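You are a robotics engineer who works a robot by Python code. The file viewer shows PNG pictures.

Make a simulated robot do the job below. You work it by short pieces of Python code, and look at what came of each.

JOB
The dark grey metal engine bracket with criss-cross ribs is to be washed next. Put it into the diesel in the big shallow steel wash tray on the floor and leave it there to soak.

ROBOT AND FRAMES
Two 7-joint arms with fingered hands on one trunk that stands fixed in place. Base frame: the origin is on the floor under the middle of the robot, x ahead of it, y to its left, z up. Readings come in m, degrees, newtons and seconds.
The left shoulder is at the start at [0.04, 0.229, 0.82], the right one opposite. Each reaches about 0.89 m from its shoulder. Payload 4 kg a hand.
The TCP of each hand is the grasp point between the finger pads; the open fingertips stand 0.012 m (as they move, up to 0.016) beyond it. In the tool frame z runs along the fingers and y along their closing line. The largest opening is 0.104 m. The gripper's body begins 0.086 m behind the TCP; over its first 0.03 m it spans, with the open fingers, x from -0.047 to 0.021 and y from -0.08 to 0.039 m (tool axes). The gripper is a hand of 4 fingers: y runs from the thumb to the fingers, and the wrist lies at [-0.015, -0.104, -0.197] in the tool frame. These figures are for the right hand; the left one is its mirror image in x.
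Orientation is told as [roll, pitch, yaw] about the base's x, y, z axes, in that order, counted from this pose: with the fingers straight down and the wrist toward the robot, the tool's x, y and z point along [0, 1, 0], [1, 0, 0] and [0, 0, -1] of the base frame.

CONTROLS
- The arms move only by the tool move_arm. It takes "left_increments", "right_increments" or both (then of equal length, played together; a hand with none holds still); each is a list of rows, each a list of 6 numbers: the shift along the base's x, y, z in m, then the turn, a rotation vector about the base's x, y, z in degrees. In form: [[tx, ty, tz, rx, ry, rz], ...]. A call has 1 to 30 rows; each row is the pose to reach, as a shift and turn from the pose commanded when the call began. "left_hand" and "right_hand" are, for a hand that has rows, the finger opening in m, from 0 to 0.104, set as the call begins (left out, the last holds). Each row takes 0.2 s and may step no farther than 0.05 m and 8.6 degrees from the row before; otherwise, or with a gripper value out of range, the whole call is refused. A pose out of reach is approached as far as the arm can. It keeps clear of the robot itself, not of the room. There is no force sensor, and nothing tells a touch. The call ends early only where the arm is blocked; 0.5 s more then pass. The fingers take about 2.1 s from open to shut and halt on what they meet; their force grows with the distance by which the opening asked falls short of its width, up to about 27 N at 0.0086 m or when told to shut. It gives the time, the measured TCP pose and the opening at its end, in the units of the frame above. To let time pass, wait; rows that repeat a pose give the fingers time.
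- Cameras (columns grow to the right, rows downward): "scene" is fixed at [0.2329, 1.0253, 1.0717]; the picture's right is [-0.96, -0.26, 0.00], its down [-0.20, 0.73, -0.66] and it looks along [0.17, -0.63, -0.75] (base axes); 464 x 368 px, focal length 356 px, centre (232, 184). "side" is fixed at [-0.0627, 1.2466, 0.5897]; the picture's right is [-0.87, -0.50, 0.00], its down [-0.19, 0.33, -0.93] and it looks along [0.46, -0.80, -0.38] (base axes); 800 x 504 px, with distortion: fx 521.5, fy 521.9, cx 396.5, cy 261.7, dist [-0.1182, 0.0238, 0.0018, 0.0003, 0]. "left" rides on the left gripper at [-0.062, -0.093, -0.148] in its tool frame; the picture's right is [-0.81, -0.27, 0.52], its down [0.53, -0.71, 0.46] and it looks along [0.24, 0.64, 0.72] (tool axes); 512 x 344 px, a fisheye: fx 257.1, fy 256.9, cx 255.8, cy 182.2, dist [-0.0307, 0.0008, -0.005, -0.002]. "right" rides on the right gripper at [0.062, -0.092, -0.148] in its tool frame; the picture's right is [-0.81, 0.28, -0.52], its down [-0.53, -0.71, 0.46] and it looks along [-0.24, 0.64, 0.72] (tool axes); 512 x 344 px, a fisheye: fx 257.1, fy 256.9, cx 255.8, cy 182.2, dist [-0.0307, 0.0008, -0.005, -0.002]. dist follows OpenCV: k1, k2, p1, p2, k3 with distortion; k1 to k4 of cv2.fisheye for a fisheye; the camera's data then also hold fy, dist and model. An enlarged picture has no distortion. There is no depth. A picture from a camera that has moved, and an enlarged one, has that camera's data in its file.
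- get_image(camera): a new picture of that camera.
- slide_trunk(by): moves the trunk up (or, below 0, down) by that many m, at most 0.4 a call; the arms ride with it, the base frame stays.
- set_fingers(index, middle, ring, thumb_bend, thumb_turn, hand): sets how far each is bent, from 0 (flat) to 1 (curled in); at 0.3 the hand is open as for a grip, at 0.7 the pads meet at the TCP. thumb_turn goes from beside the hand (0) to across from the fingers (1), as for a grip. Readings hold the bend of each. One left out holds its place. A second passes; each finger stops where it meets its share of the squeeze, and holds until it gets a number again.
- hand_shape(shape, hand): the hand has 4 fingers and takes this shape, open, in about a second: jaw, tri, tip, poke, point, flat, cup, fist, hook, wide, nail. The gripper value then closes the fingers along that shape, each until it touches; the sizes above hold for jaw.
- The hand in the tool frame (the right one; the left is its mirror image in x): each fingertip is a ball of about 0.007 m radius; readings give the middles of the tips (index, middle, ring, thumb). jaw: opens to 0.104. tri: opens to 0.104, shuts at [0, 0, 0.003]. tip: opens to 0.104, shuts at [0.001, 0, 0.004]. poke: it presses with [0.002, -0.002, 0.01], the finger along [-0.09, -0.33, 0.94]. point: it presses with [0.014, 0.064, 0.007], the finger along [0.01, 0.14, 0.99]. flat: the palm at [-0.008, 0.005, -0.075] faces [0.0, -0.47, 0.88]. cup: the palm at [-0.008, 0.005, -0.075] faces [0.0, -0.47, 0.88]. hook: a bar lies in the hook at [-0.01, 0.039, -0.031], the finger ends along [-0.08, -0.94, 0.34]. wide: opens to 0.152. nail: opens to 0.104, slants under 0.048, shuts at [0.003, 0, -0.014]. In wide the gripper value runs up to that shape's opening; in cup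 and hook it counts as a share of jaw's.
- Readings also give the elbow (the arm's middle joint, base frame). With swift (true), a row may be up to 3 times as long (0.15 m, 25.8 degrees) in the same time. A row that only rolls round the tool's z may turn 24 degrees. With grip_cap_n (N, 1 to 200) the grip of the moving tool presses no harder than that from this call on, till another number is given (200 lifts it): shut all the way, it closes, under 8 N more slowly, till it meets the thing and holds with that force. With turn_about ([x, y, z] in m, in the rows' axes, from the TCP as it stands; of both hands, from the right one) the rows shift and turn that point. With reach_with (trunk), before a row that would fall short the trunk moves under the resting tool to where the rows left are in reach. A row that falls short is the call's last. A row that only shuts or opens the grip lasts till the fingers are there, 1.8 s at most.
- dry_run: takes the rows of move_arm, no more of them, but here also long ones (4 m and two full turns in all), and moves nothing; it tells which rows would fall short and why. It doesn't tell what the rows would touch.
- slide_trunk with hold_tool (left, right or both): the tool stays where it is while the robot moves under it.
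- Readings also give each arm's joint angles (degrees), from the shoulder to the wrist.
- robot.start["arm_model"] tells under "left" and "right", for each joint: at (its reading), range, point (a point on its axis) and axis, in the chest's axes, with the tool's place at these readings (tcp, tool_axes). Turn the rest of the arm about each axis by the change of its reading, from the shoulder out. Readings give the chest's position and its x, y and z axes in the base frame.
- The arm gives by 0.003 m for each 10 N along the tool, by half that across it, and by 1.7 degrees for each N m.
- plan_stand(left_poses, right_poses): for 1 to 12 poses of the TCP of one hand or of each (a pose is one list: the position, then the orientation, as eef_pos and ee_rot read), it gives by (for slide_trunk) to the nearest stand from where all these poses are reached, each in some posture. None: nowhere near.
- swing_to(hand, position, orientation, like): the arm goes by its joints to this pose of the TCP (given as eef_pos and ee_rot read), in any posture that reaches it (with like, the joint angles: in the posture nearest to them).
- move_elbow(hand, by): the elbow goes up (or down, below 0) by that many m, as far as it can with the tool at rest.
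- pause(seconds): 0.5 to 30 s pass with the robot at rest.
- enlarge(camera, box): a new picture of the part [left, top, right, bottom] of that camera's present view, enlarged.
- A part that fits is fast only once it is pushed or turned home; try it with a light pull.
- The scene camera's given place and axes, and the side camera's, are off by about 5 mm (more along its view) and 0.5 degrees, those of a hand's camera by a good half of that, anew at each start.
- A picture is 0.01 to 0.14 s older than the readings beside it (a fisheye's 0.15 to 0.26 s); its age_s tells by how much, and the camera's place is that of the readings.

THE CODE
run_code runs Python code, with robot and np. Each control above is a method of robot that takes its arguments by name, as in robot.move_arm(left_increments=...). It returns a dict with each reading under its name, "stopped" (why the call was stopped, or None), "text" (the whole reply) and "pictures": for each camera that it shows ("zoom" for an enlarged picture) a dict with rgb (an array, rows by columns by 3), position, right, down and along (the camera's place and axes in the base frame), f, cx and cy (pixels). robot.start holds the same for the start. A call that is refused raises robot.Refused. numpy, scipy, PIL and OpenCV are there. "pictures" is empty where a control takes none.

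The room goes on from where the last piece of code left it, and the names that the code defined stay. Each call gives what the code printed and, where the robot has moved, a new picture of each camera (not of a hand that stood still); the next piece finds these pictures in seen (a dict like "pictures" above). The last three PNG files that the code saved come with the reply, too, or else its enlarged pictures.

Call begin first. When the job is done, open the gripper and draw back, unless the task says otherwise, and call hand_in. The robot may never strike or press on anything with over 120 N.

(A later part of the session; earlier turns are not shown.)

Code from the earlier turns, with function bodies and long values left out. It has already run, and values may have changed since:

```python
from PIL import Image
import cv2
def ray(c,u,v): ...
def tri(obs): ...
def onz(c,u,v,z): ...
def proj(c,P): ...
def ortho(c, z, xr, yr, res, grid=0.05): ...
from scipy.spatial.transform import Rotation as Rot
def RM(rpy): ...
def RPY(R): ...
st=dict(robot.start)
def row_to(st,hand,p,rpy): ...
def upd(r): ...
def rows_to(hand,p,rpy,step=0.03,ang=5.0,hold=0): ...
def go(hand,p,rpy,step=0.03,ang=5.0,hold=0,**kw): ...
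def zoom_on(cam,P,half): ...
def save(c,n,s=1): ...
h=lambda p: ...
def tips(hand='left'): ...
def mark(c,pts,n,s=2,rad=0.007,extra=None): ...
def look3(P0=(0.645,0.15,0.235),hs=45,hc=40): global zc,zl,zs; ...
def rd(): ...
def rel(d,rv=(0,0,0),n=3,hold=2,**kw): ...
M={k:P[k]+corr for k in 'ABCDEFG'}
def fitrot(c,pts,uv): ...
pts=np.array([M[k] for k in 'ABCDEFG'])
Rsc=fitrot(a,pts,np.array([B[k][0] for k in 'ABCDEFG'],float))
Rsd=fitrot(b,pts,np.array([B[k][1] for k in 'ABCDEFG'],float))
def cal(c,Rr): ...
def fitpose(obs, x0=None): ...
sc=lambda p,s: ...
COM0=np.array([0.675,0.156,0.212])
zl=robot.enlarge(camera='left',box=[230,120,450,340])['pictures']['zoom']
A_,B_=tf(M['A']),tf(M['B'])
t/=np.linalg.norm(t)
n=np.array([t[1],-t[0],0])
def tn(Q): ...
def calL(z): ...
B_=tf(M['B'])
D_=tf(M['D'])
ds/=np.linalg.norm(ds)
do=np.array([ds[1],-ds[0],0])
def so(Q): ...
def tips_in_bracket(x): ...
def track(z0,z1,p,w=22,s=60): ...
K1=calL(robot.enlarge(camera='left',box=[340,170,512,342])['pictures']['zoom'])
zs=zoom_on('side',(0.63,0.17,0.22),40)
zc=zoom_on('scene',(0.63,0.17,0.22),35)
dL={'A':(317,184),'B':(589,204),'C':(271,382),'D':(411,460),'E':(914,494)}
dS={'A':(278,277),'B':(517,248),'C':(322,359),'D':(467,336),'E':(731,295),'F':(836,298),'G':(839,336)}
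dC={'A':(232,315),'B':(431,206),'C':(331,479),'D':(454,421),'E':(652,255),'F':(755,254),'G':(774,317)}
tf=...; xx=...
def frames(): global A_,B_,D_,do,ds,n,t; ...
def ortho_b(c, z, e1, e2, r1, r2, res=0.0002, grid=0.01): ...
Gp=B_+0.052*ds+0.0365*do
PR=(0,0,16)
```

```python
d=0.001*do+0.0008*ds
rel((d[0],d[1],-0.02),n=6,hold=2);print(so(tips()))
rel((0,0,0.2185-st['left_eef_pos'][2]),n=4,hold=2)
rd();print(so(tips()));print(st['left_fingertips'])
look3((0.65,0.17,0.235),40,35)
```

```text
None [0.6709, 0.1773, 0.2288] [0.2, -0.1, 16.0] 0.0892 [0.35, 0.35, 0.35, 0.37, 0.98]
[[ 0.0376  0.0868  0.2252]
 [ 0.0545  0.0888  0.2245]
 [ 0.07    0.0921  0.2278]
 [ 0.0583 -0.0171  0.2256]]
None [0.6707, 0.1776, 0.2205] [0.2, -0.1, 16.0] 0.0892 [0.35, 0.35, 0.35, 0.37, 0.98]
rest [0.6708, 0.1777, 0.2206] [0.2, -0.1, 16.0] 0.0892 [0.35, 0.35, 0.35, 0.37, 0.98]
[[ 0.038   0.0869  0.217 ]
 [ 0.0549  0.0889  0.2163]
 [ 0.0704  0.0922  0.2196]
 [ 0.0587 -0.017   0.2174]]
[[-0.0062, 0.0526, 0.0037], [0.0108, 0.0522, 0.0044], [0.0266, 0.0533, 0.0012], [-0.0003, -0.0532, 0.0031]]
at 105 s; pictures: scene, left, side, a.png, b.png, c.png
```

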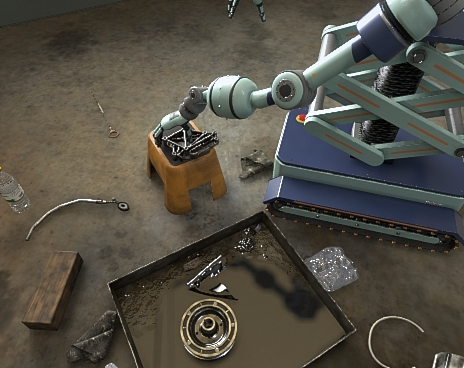

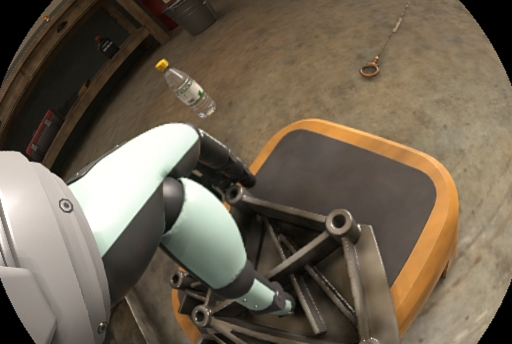

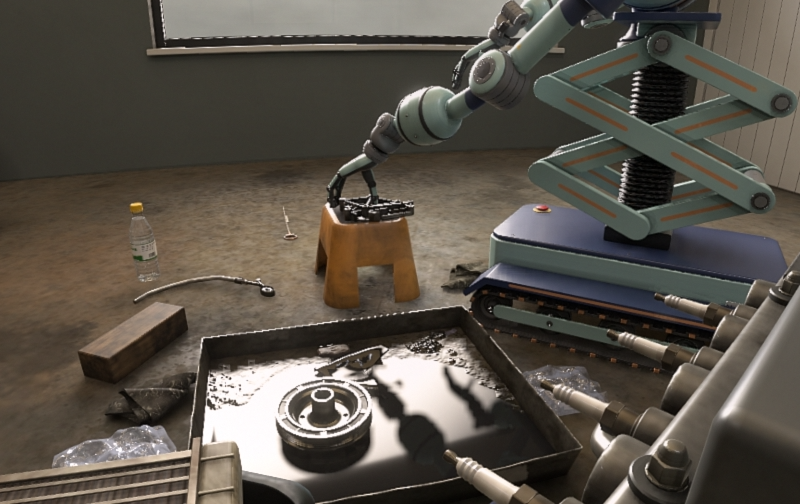

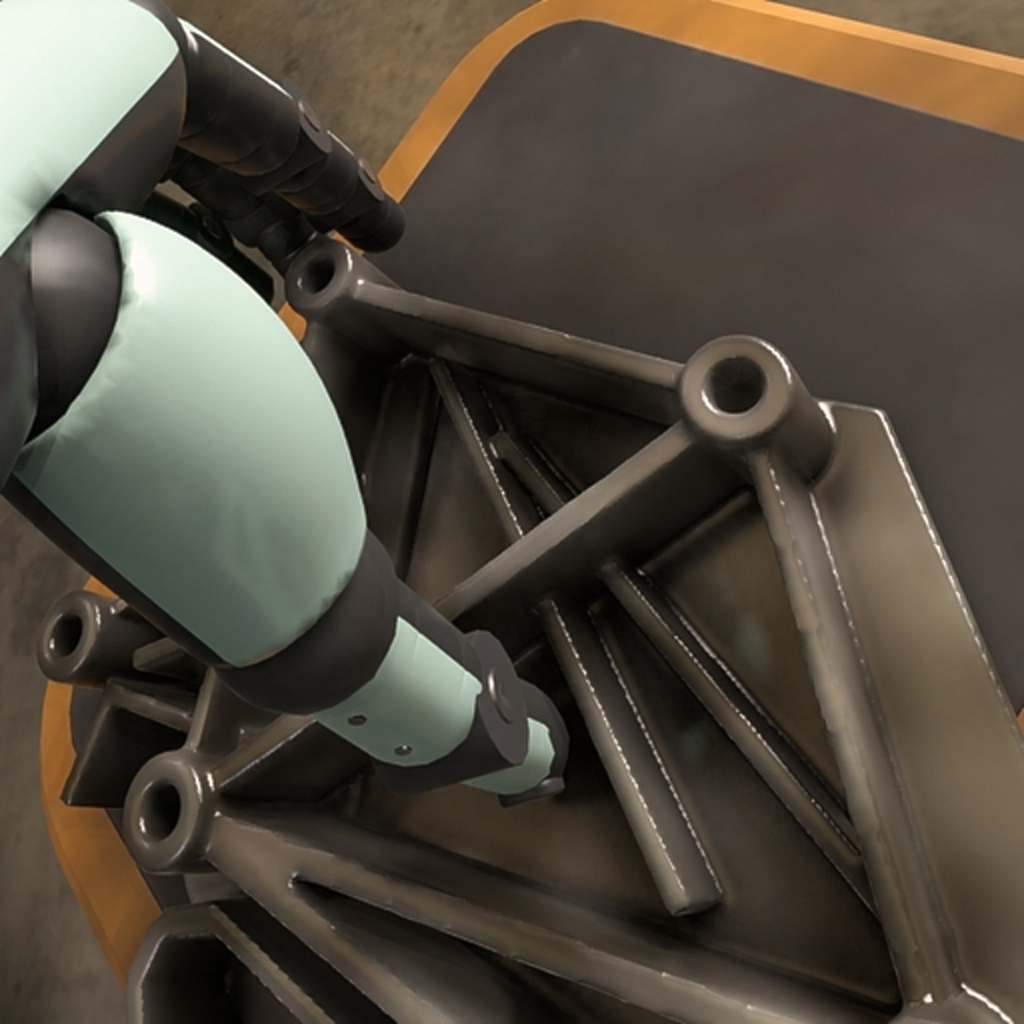

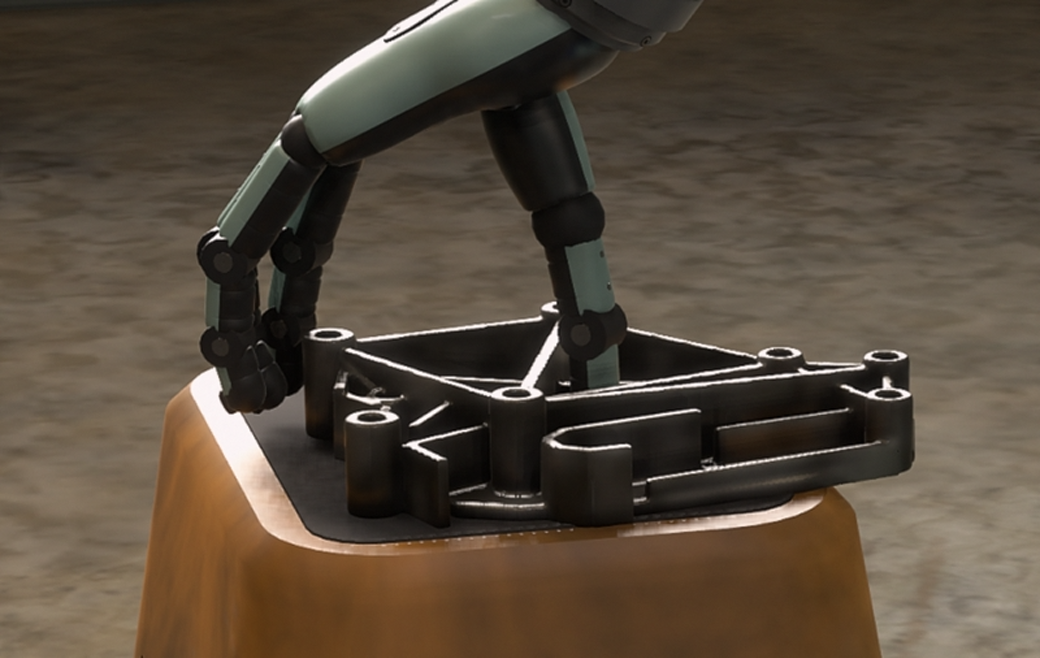

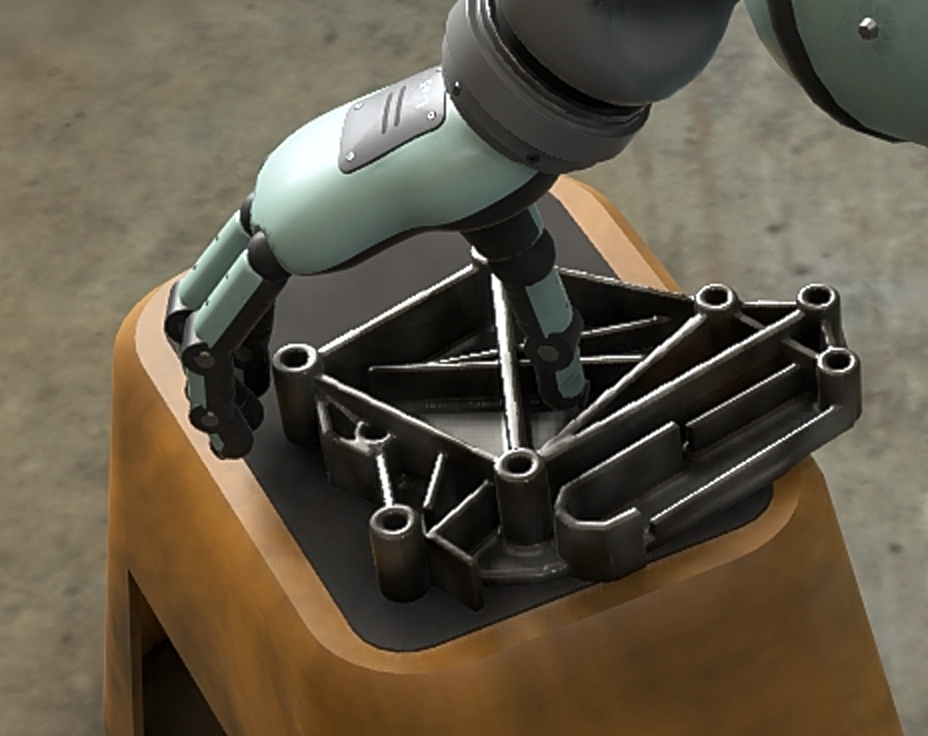

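```python
d=0.001*ds
rel((d[0],d[1],-0.002),n=2,hold=1)
rel((0,0,0),n=1,hold=7,left_hand=0.04);print(so(tips()));print(st['left_fingertips'])
rd();print(so(tips()));print(st['left_fingertips'])
rd();print(st['left_fingertips'])
look3((0.65,0.17,0.235),40,35)
```

```text
None [0.6705, 0.1783, 0.2172] [0.0, 0.1, 16.1] 0.0892 [0.35, 0.35, 0.35, 0.37, 0.98]
None [0.6706, 0.1776, 0.2176] [0.0, -0.2, 16.1] 0.0512 [0.5, 0.41, 0.5, 0.55, 1.0]
[[0.0388 0.0674 0.2141]
 [0.0597 0.0812 0.2136]
 [0.0749 0.0729 0.2168]
 [0.0548 0.0046 0.2147]]
[[-0.0082, 0.0334, 0.0036], [0.0144, 0.0442, 0.0042], [0.0283, 0.0338, 0.0009], [-0.0011, -0.031, 0.0028]]
rest [0.6705, 0.178, 0.2176] [0.0, -0.2, 16.1] 0.048 [0.49, 0.45, 0.5, 0.55, 1.0]
[[0.0392 0.0675 0.2141]
 [0.0623 0.0761 0.2135]
 [0.0753 0.0729 0.2168]
 [0.0546 0.0047 0.2148]]
[[-0.0082, 0.0334, 0.0036], [0.0159, 0.0387, 0.0042], [0.0283, 0.0338, 0.0009], [-0.0017, -0.0309, 0.0027]]
rest [0.6705, 0.1781, 0.2176] [0.0, -0.3, 16.2] 0.0479 [0.49, 0.45, 0.49, 0.55, 1.0]
[[-0.0082, 0.0334, 0.0036], [0.0154, 0.0387, 0.004], [0.0283, 0.0341, 0.0012], [-0.0017, -0.0309, 0.0027]]
at 109 s; pictures: scene, left, side, a.png, b.png, c.png
```

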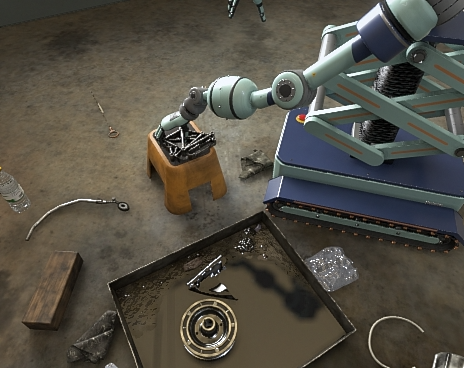

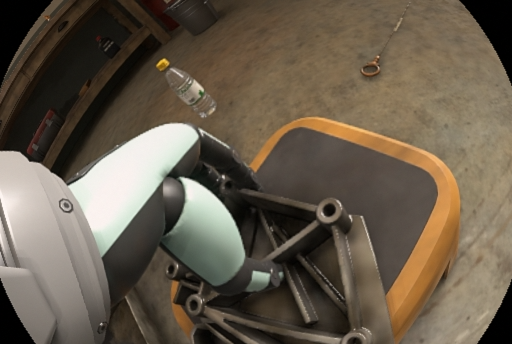

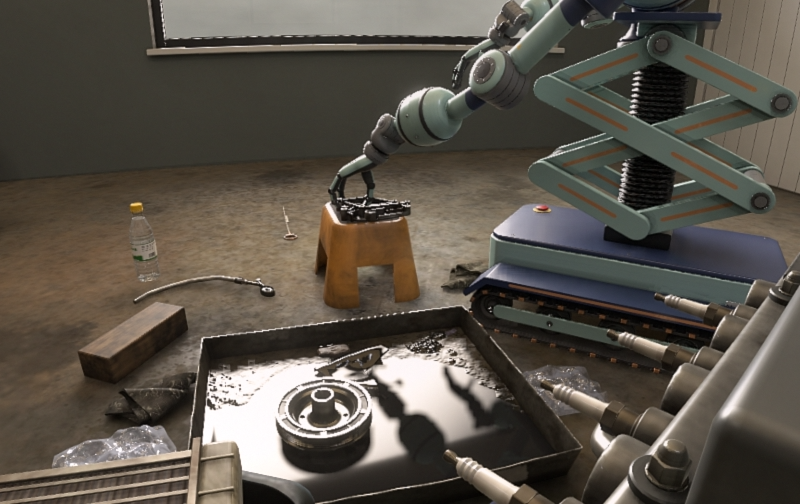

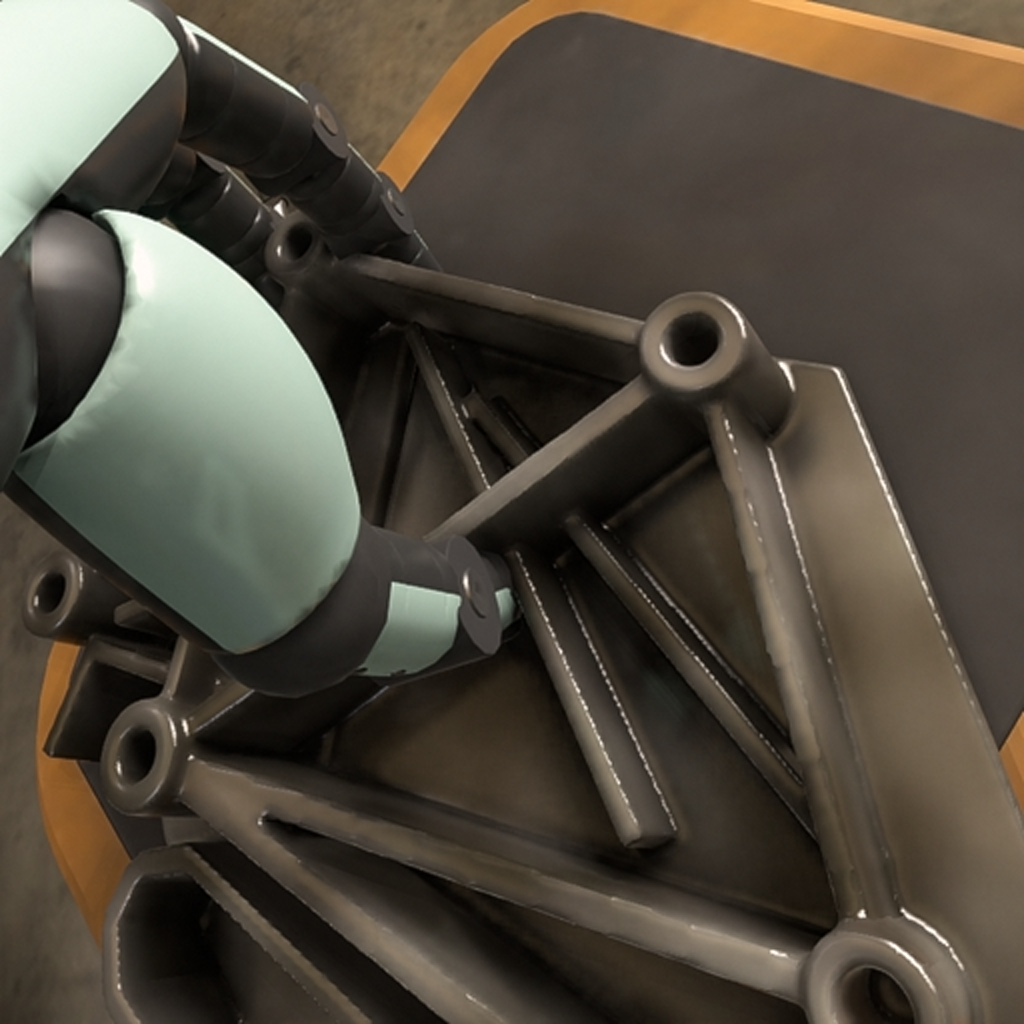

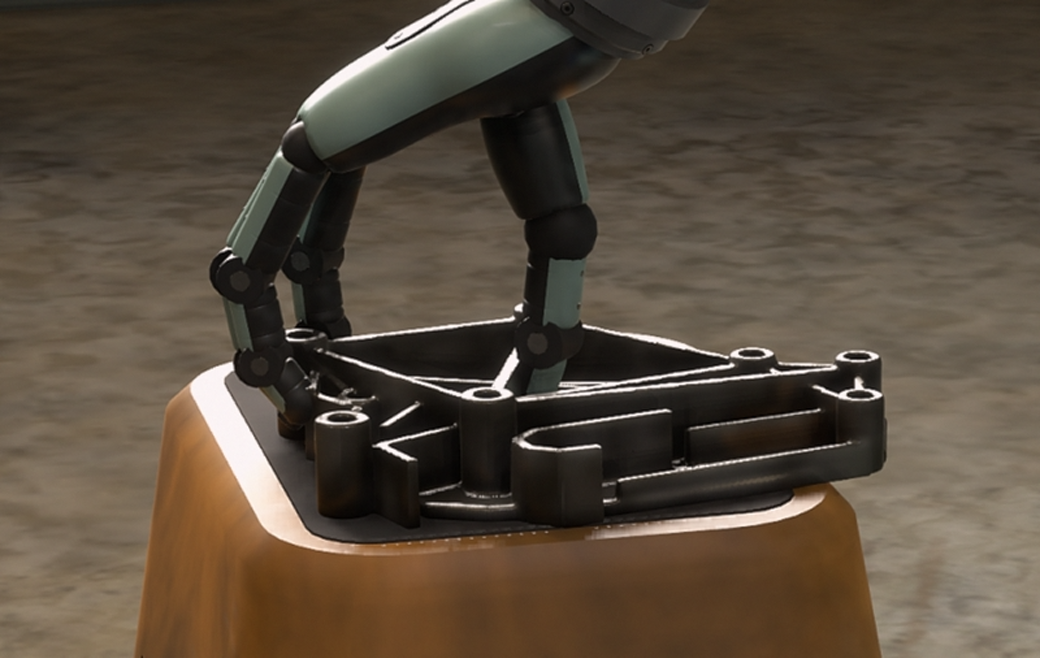

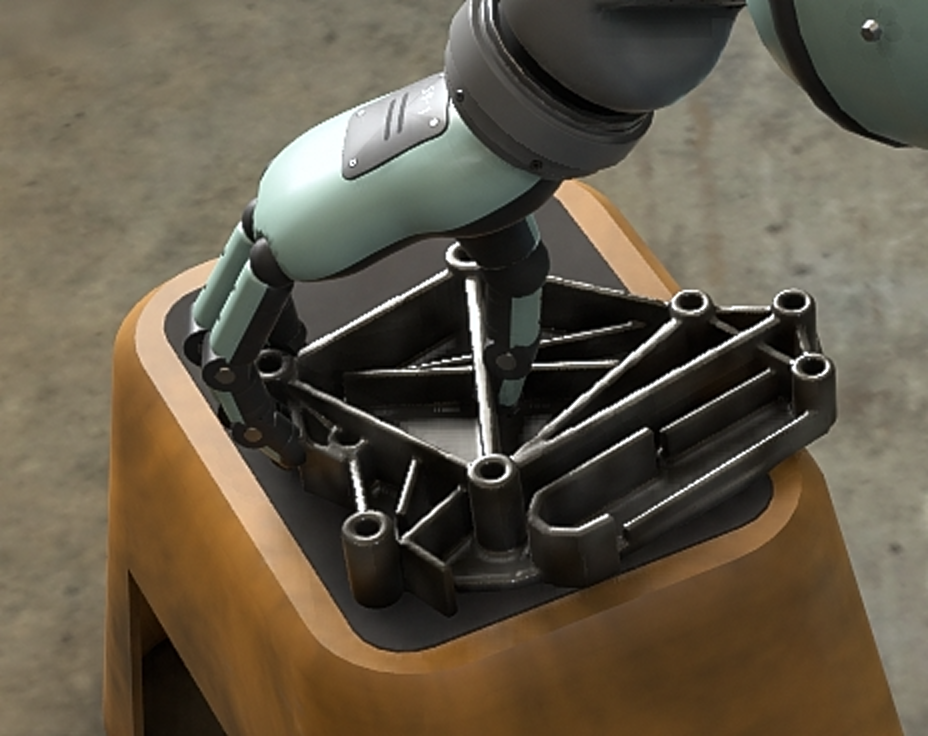

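```python
rel((0,0,0),n=1,hold=5,left_hand=0.02);print(st['left_fingertips'])
rd();print(st['left_fingertips'])
def lz(): return robot.enlarge(camera='left',box=[170,130,380,340])['pictures']['zoom']
za=lz();grasp_pose=(np.array(st['left_eef_pos']),np.array(st['left_ee_rot']))
rel((0,0,0.016),n=8,hold=2);print(st['left_fingertips'])
rd();print(st['left_fingertips'])
look3((0.65,0.17,0.235),40,35)
for k,v in {'B':(693,341),'C':(52,592),'D':(138,756),'x1':(640,835)}.items():
    p=sc(v,2);print(k,p,track(za,zl,p))
Image.fromarray(np.hstack([za['rgb'],zl['rgb']])).save('a.png')
```

```text
None [0.6712, 0.1772, 0.2183] [-0.1, -0.3, 16.1] 0.0466 [0.5, 0.46, 0.49, 0.55, 1.0]
[[-0.0108, 0.0325, 0.0042], [0.0149, 0.0374, 0.0044], [0.0273, 0.0351, -0.0001], [-0.001, -0.0298, 0.0028]]
rest [0.6712, 0.1772, 0.2183] [-0.1, -0.3, 16.1] 0.0466 [0.5, 0.46, 0.49, 0.55, 1.0]
[[-0.0108, 0.0325, 0.0042], [0.0149, 0.0374, 0.0044], [0.0273, 0.0351, -0.0001], [-0.001, -0.0298, 0.0028]]
None [0.6701, 0.1794, 0.2341] [-0.2, 0.0, 16.1] 0.0462 [0.5, 0.46, 0.49, 0.55, 1.0]
[[-0.0108, 0.0325, 0.0042], [0.0149, 0.0374, 0.0044], [0.0273, 0.0351, -0.0001], [-0.0007, -0.0319, 0.0034]]
rest [0.6698, 0.1798, 0.2338] [-0.2, 0.1, 16.1] 0.0462 [0.5, 0.46, 0.49, 0.55, 1.0]
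[[-0.0108, 0.0325, 0.0042], [0.0149, 0.0374, 0.0044], [0.0273, 0.0351, -0.0001], [-0.0007, -0.0319, 0.0034]]
B (346.25, 170.25) ((346, 173), 0.99)
C (25.75, 295.75) ((29, 298), 0.97)
D (68.75, 377.75) ((73, 380), 0.91)
x1 (319.75, 417.25) ((321, 418), 0.97)
at 114 s; pictures: scene, left, side, b.png, c.png, a.png
```

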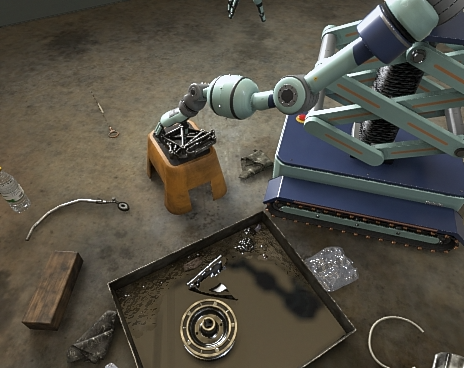

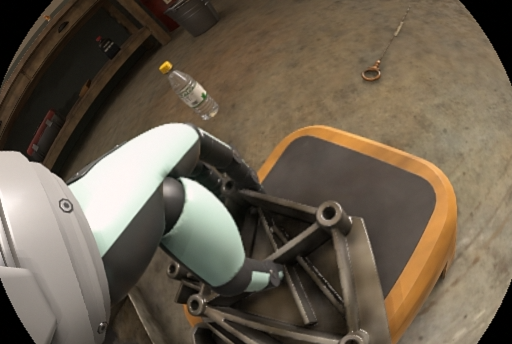

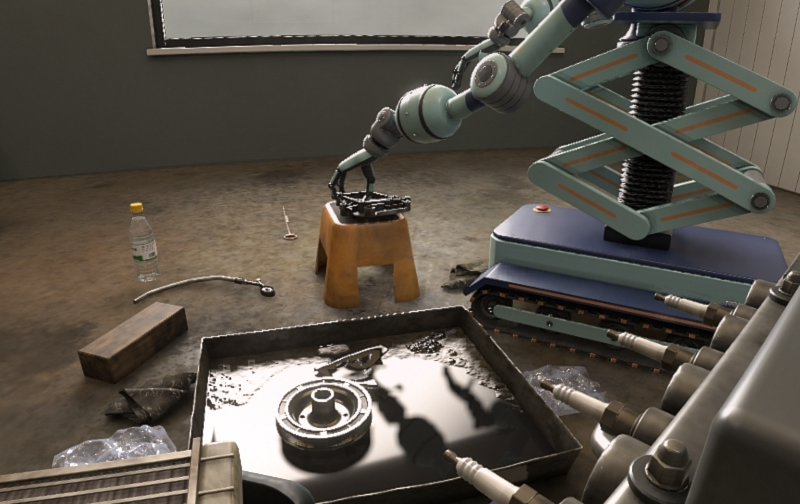

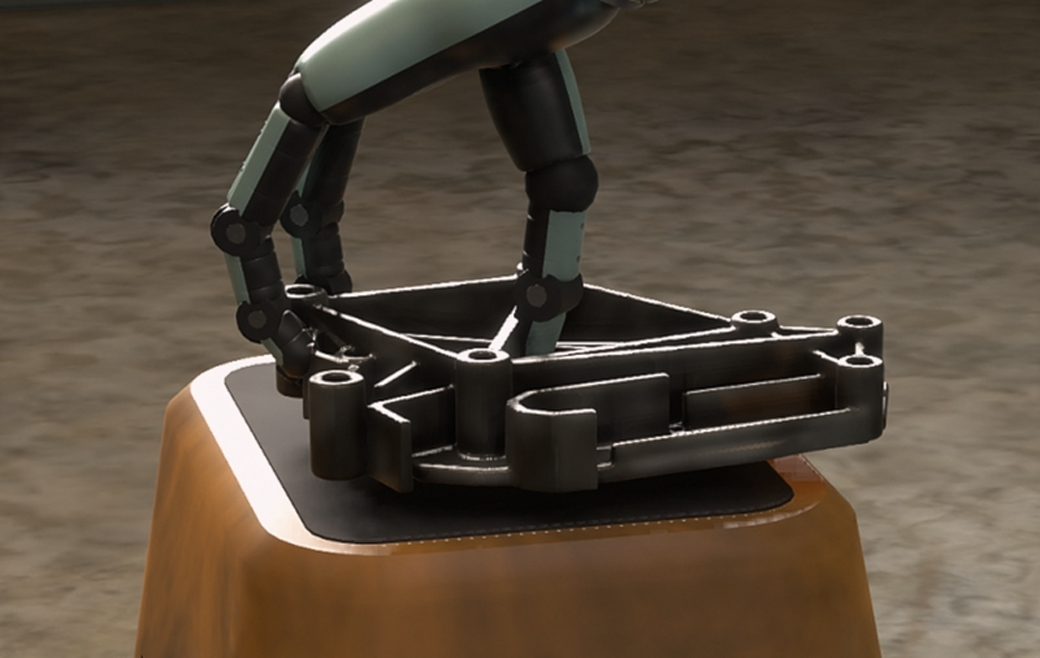

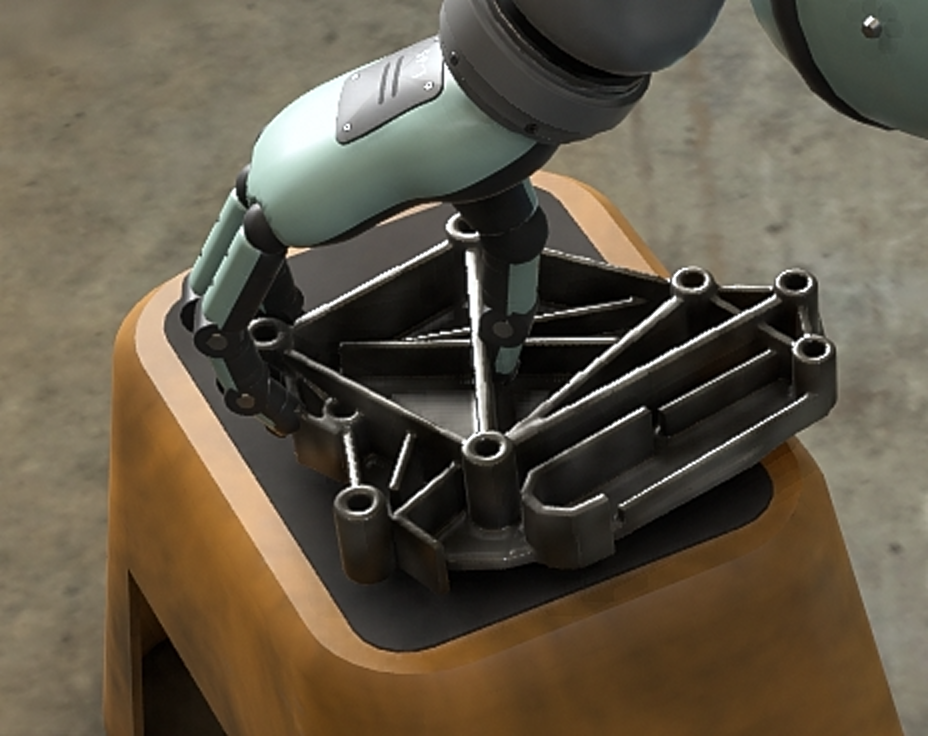

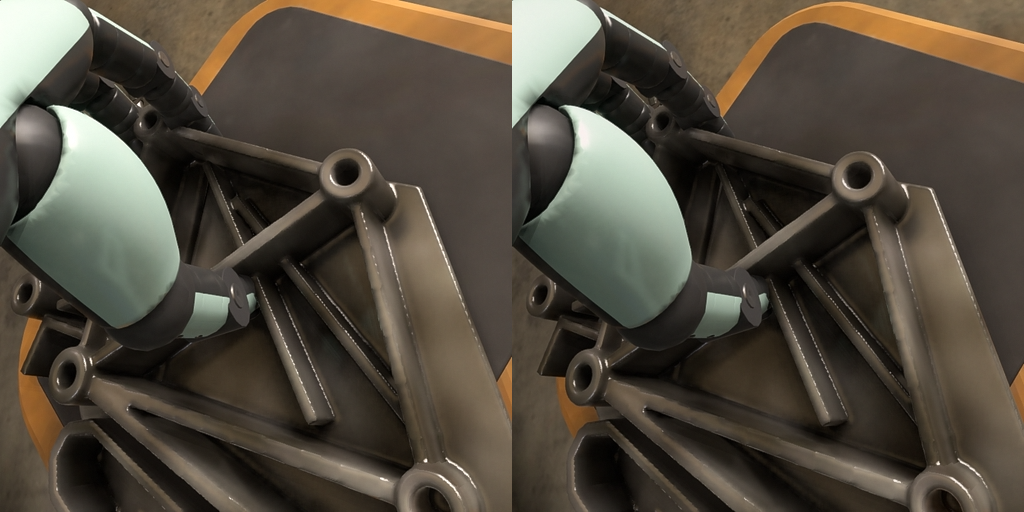

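```python
zh=zl
upd(robot.pause(seconds=5));print(st['left_fingertips'],st['left_finger_gap'])
zb=lz()
TP={'B':(346,173),'C':(29,298),'D':(73,380),'x1':(321,418)}
def slip(z): 
    print({k:(tuple(int(a-b) for a,b in zip(track(zh,z,p)[0],p)),track(zh,z,p)[1]) for k,p in TP.items()})
slip(zb)
dL={'B':sc((693,346),2),'C':(29,298),'D':(73,380)}
dS={'C':(336,378),'D':(484,356),'E':(754,318),'F':(859,322),'G':(857,361)}
dC={'A':(269,331),'C':(358,498),'D':(485,446),'E':(692,281),'F':(794,281),'G':(813,348)}
tfh,xh=fitpose([(cal(zs,Rsd),{k:sc(v,1.3) for k,v in dS.items()}),(cal(zc,Rsc),{k:sc(v,2) for k,v in dC.items()})],xx)
# outline of the bracket's underside, kept in the tool frame
out_tn=[(-0.013,0.010),(0.0,0.009),(0.084,0.009),(0.093,0),(0.094,-0.027),(0.114,-0.08),(0.096,-0.106),(0.055,-0.128),(0.042,-0.128),(-0.052,-0.126),(-0.061,-0.118),(-0.081,-0.086)]
Q=np.array([B_+a*t+b*n for a,b in out_tn]);Q[:,2]=0.1995
c0=pts.mean(0);Qm=Rot.from_rotvec(xx[3:]).inv().apply(Q-c0-xx[:3])+c0;Qm[:,2]=0.1995
Rt=RM(st['left_ee_rot']);pt=np.array(st['left_eef_pos'])
OUT=(tfh(Qm)-pt)@Rt;COMt=(tfh(COM0)-pt)@Rt;print(OUT,COMt)
Ts=cal(robot.enlarge(camera='scene',box=[190,200,370,368])['pictures']['zoom'],Rsc)
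Td=cal(robot.enlarge(camera='side',box=[300,290,600,504])['pictures']['zoom'],Rsd)
S2=robot.start['pictures']
for nm,(s_,d_) in {'c1':((264,210),(464,306)),'c2':((108,283),(202,338)),'c3':((356,330),(582,448))}.items():
    print(nm,tri([(cal(S2['scene'],Rsc),*s_),(cal(S2['side'],Rsd),*d_)]))
save(Ts,'a.png',2);save(Td,'b.png',1.3)
```

```text
[[-0.0108, 0.0325, 0.0042], [0.0139, 0.0381, 0.0034], [0.0273, 0.0351, -0.0001], [-0.0007, -0.0319, 0.0034]] 0.0462
{'B': ((0, 2), 0.98), 'C': ((0, -1), 0.95), 'D': ((-1, -1), 0.98), 'x1': ((-2, 1), 0.99)}
res 2.985933806095602 shift [-0.0477  0.0141  0.0123] rot [-0.3638 -0.0594 27.7643]
[[-0.0706 -0.0244  0.0217]
 [-0.0613 -0.0153  0.0217]
 [-0.0057  0.0477  0.0216]
 [ 0.007   0.0485  0.0216]
 [ 0.0279  0.0314  0.0218]
 [ 0.0809  0.0113  0.022 ]
 [ 0.0885 -0.0194  0.0221]
 [ 0.0778 -0.0647  0.0223]
 [ 0.0692 -0.0744  0.0223]
 [ 0.0055 -0.1436  0.0224]
 [-0.0064 -0.1451  0.0224]
 [-0.0437 -0.1389  0.0223]] [ 0.007  -0.0448  0.0095]
c1 (array([0.32  , 0.2728, 0.059 ]), [0.0011, 0.0011])
c2 (array([0.7164, 0.6677, 0.0613]), [0.0003, 0.0003])
c3 (array([-0.0108,  0.6115,  0.0623]), [0.0019, 0.0019])
at 119 s; pictures: scene, side, a.png, b.png
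```

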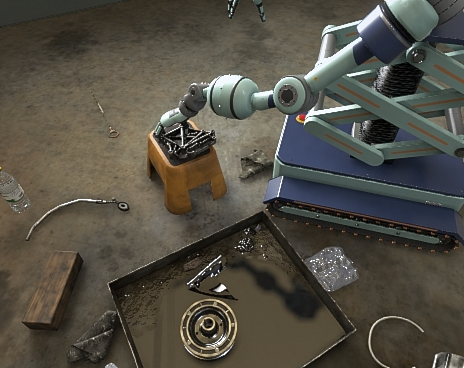

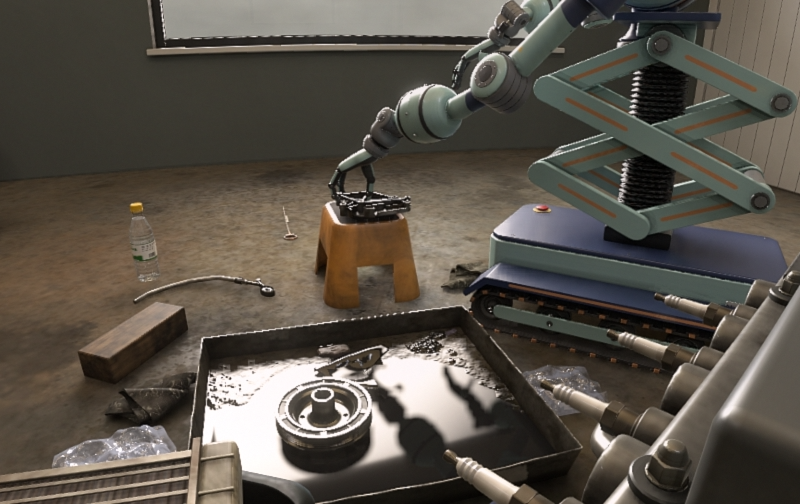

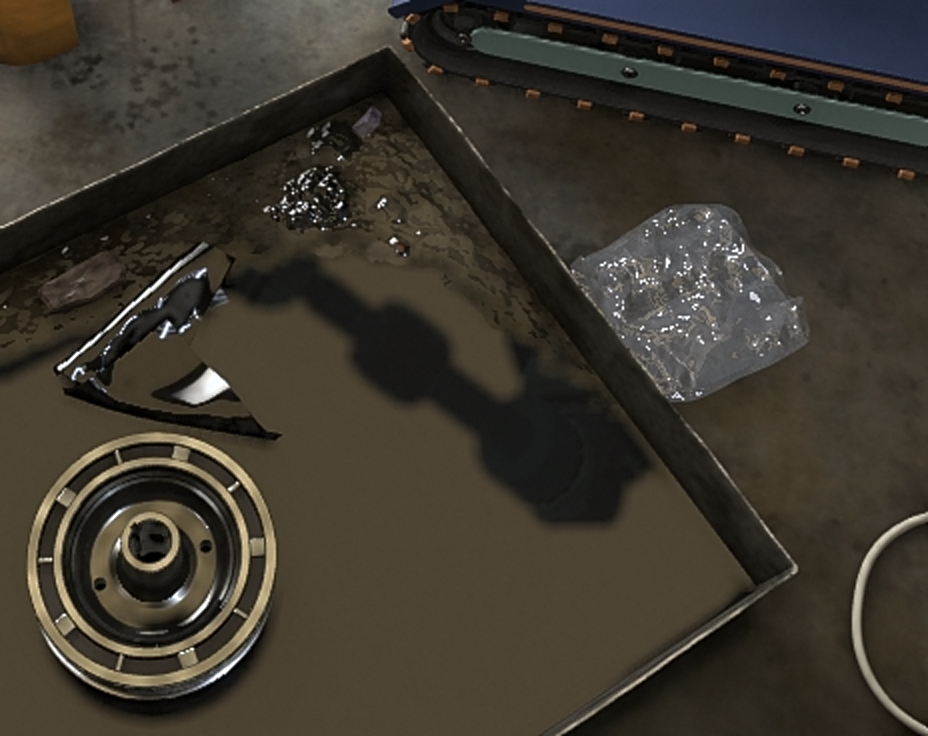

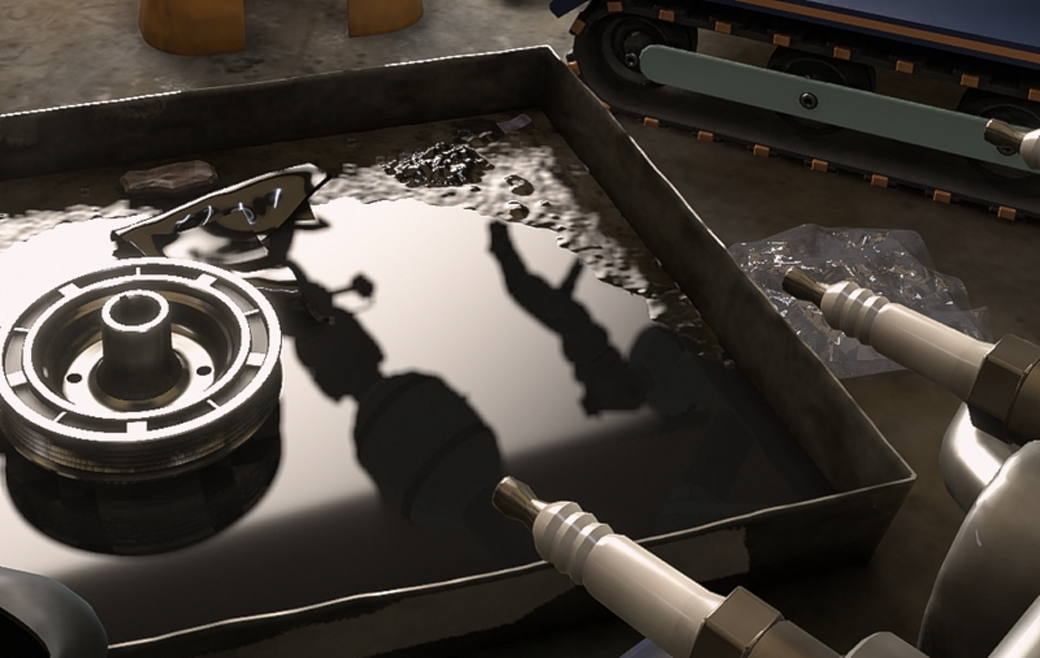

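```python
for nm,(s_,d_) in {'pebble':((400,247),(517,210)),'tip':((279,436),(333,321)),'c1floor':((386,93),(541,108)),'hub':((150,541),(135,311)),'c3':((796,571),(915,477)),'c1':((389,48),(548,46)),'hole':((206,546),(203,371))}.items():
    print(nm,tri([(Ts,*sc(s_,2)),(Td,*sc(d_,1.3))]))
def outline(com,yaw,z=0.026):
    R=RM((0,0,yaw));p=np.array([com[0],com[1],0])-R@COMt;p[2]=z
    return p,p+OUT@R.T
im=ortho(Ts,0.01,(-0.05,0.55),(0.25,0.85),0.0007)
px=lambda q:(int((0.85-q[1])/0.0007),int((0.55-q[0])/0.0007))
c1=np.array([0.32,0.2728]);c2=np.array([0.7164,0.6677]);c3=np.array([-0.0108,0.6115]);c4=c2+c3-c1
cv2.polylines(im,[np.array([px(q) for q in (c1,c2,c4,c3)])],True,(255,255,255),1)
mid=(0.45,0.45,0.27)
for (com,yaw),col in zip([((0.205,0.585),70),((0.2,0.585),90),((0.205,0.58),50),((0.21,0.575),30)],[(255,0,0),(0,255,0),(80,120,255),(255,0,255)]):
    p,O=outline(com,yaw);cv2.polylines(im,[np.array([px(q) for q in O])],True,col,1)
    rows=[row_to(st,'left',(0.67,0.18,0.29),(0,0,16)),row_to(st,'left',mid,(0,0,(16+yaw)/2)),row_to(st,'left',(p[0],p[1],0.14),(0,0,yaw)),row_to(st,'left',p,(0,0,yaw))]
    print(com,yaw,p,robot.dry_run(left_increments=rows)['text'].split('\n')[0])
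Image.fromarray(im).save('o1.png')
```

```text
pebble (array([0.2796, 0.4257, 0.014 ]), [0.0008, 0.0008])
tip (array([0.329 , 0.5918, 0.0129]), [0.0017, 0.0017])
c1floor (array([0.3201, 0.2905, 0.0152]), [0.001, 0.001])
hub (array([0.3857, 0.7052, 0.0732]), [0.0002, 0.0002])
c3 (array([-0.0102,  0.6125,  0.0636]), [0.0012, 0.0012])
c1 (array([0.3225, 0.279 , 0.0619]), [0.0002, 0.0002])
hole (array([0.356 , 0.6852, 0.0309]), [0.0002, 0.0002])
(0.205, 0.585) 70 [0.2269 0.6247 0.026 ] every row is in reach
(0.2, 0.585) 90 [0.207  0.6298 0.026 ] every row is in reach
(0.205, 0.58) 50 [0.2392 0.6098 0.026 ] every row is in reach
(0.21, 0.575) 30 [0.2523 0.5913 0.026 ] every row is in reach
at 119 s; pictures: scene, side, o1.png
```

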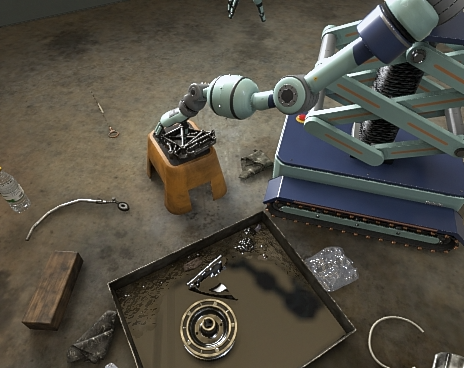

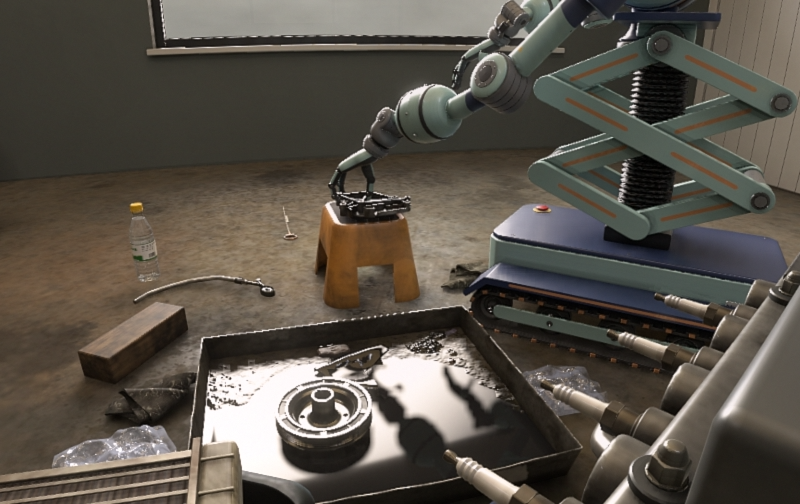

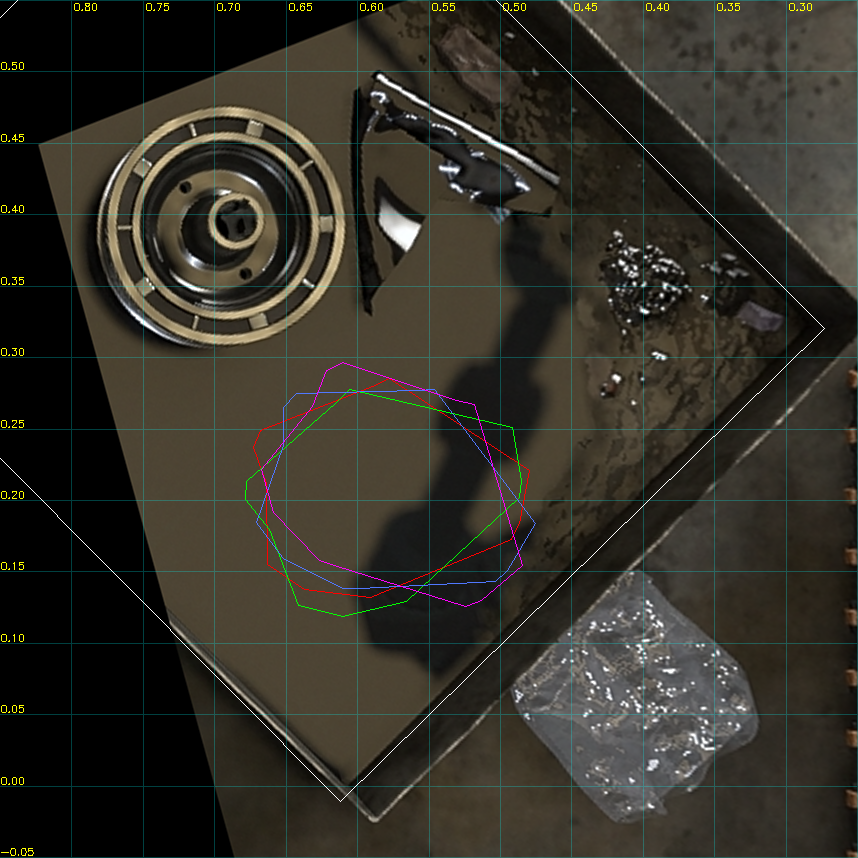

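```python
pp,O=outline((0.20,0.60),72);print(pp)
rows=[row_to(st,'left',(0.67,0.18,0.28),(0,0,16)),row_to(st,'left',(0.47,0.45,0.26),(0,0,42)),row_to(st,'left',(pp[0],pp[1],0.15),(0,0,72)),row_to(st,'left',(pp[0],pp[1],0.021),(0,0,72))]
chk=robot.dry_run(left_increments=rows);print(chk['text'])
def smooth(p,rpy,N):
    r=np.array(row_to(st,'left',p,rpy));s=0.5-0.5*np.cos(np.pi*np.arange(1,N+1)/N)
    o=upd(robot.move_arm(left_increments=[list(r*k) for k in s]))
    print(o['stopped'],st['left_eef_pos'],st['left_ee_rot'],st['left_finger_gap'],st['left_joint angles'])
smooth((0.665,0.185,0.28),(0,0,16),8);slip(lz())
smooth((0.47,0.45,0.26),(0,0,42),24);zb=lz();slip(zb)
```

```text
[0.2205 0.6405 0.026 ]
left hand would fall short: row 4 (row 4: the arm is stretched; short by 0.008 m and 0.0 degrees; no clear posture reaches the last pose from here; with reach_with the robot looks for a place from which the rows are in reach)
left fingertips at the last pose, as now bent (base frame): [[0.241, 0.668, 0.017], [0.22, 0.681, 0.017], [0.206, 0.682, 0.021], [0.213, 0.61, 0.018]]
None [0.666, 0.1848, 0.2795] [-0.2, 0.1, 16.1] 0.0463 [35.1, 10.1, -32.5, 59.4, -0.4, -57.8, 46.0]
{'B': ((0, 3), 0.98), 'C': ((0, -1), 0.9), 'D': ((-1, -1), 0.96), 'x1': ((-3, 2), 0.99)}
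None [0.4688, 0.451, 0.2601] [0.5, -0.3, 41.7] 0.0463 [-0.6, 38.0, -12.6, 92.8, 3.5, -63.3, 63.2]
{'B': ((0, 2), 0.92), 'C': ((2, -1), 0.58), 'D': ((1, 0), 0.75), 'x1': ((-1, 2), 0.95)}
at 126 s; pictures: scene, left, side, 352_zoom.png, 354_zoom.png
```

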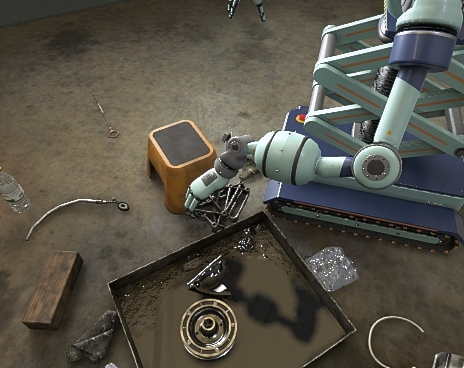

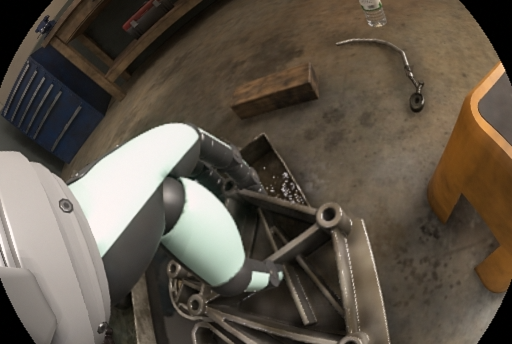

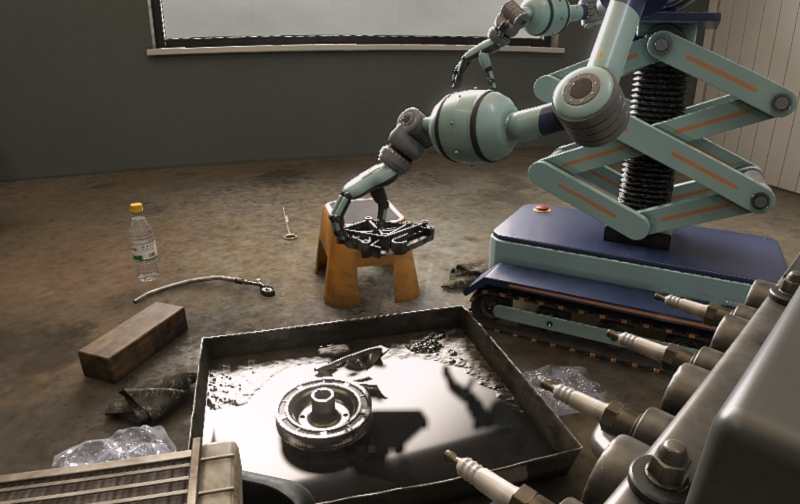

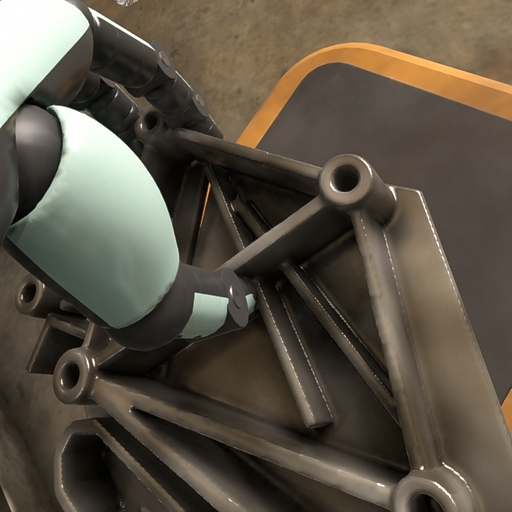

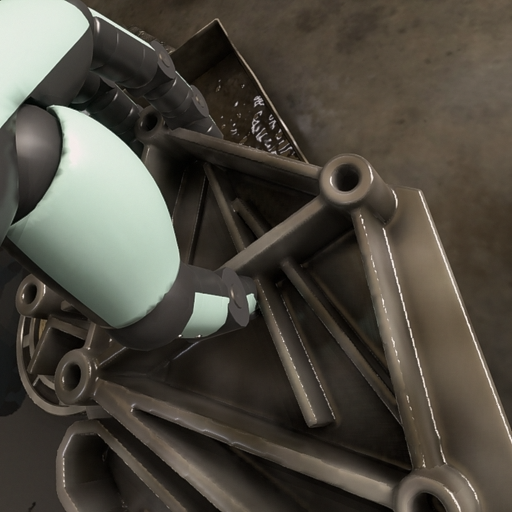

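```python
for com,yaw in [((0.2,0.588),75),((0.203,0.585),75),((0.205,0.58),75)]:
    pp,O=outline(com,yaw)
    rows=[row_to(st,'left',(pp[0],pp[1],0.14),(0,0,yaw)),row_to(st,'left',(pp[0],pp[1],0.021),(0,0,yaw))]
    chk=robot.dry_run(left_increments=rows);print(com,pp,chk['text'].split('\n')[0])
    if chk['text'].startswith('every'): break
smooth((pp[0],pp[1],0.14),(0,0,yaw),26);zb=lz();slip(zb)
Ts=cal(robot.enlarge(camera='scene',box=[170,200,370,368])['pictures']['zoom'],Rsc)
Td=cal(robot.enlarge(camera='side',box=[270,290,600,504])['pictures']['zoom'],Rsd)
save(Ts,'a.png',2);save(Td,'b.png',1.3)
```

```text
(0.2, 0.588) [0.2184 0.6295 0.026 ] every row is in reach
None [0.2187, 0.6286, 0.1389] [-0.1, -0.3, 75.1] 0.046 [-26.4, 35.0, 8.2, 74.1, -3.5, -43.1, 88.1]
{'B': ((2, 4), 0.83), 'C': ((3, 3), 0.37), 'D': ((3, 3), 0.52), 'x1': ((-23, 2), 0.78)}
at 132 s; pictures: scene, left, side, a.png, b.png
```

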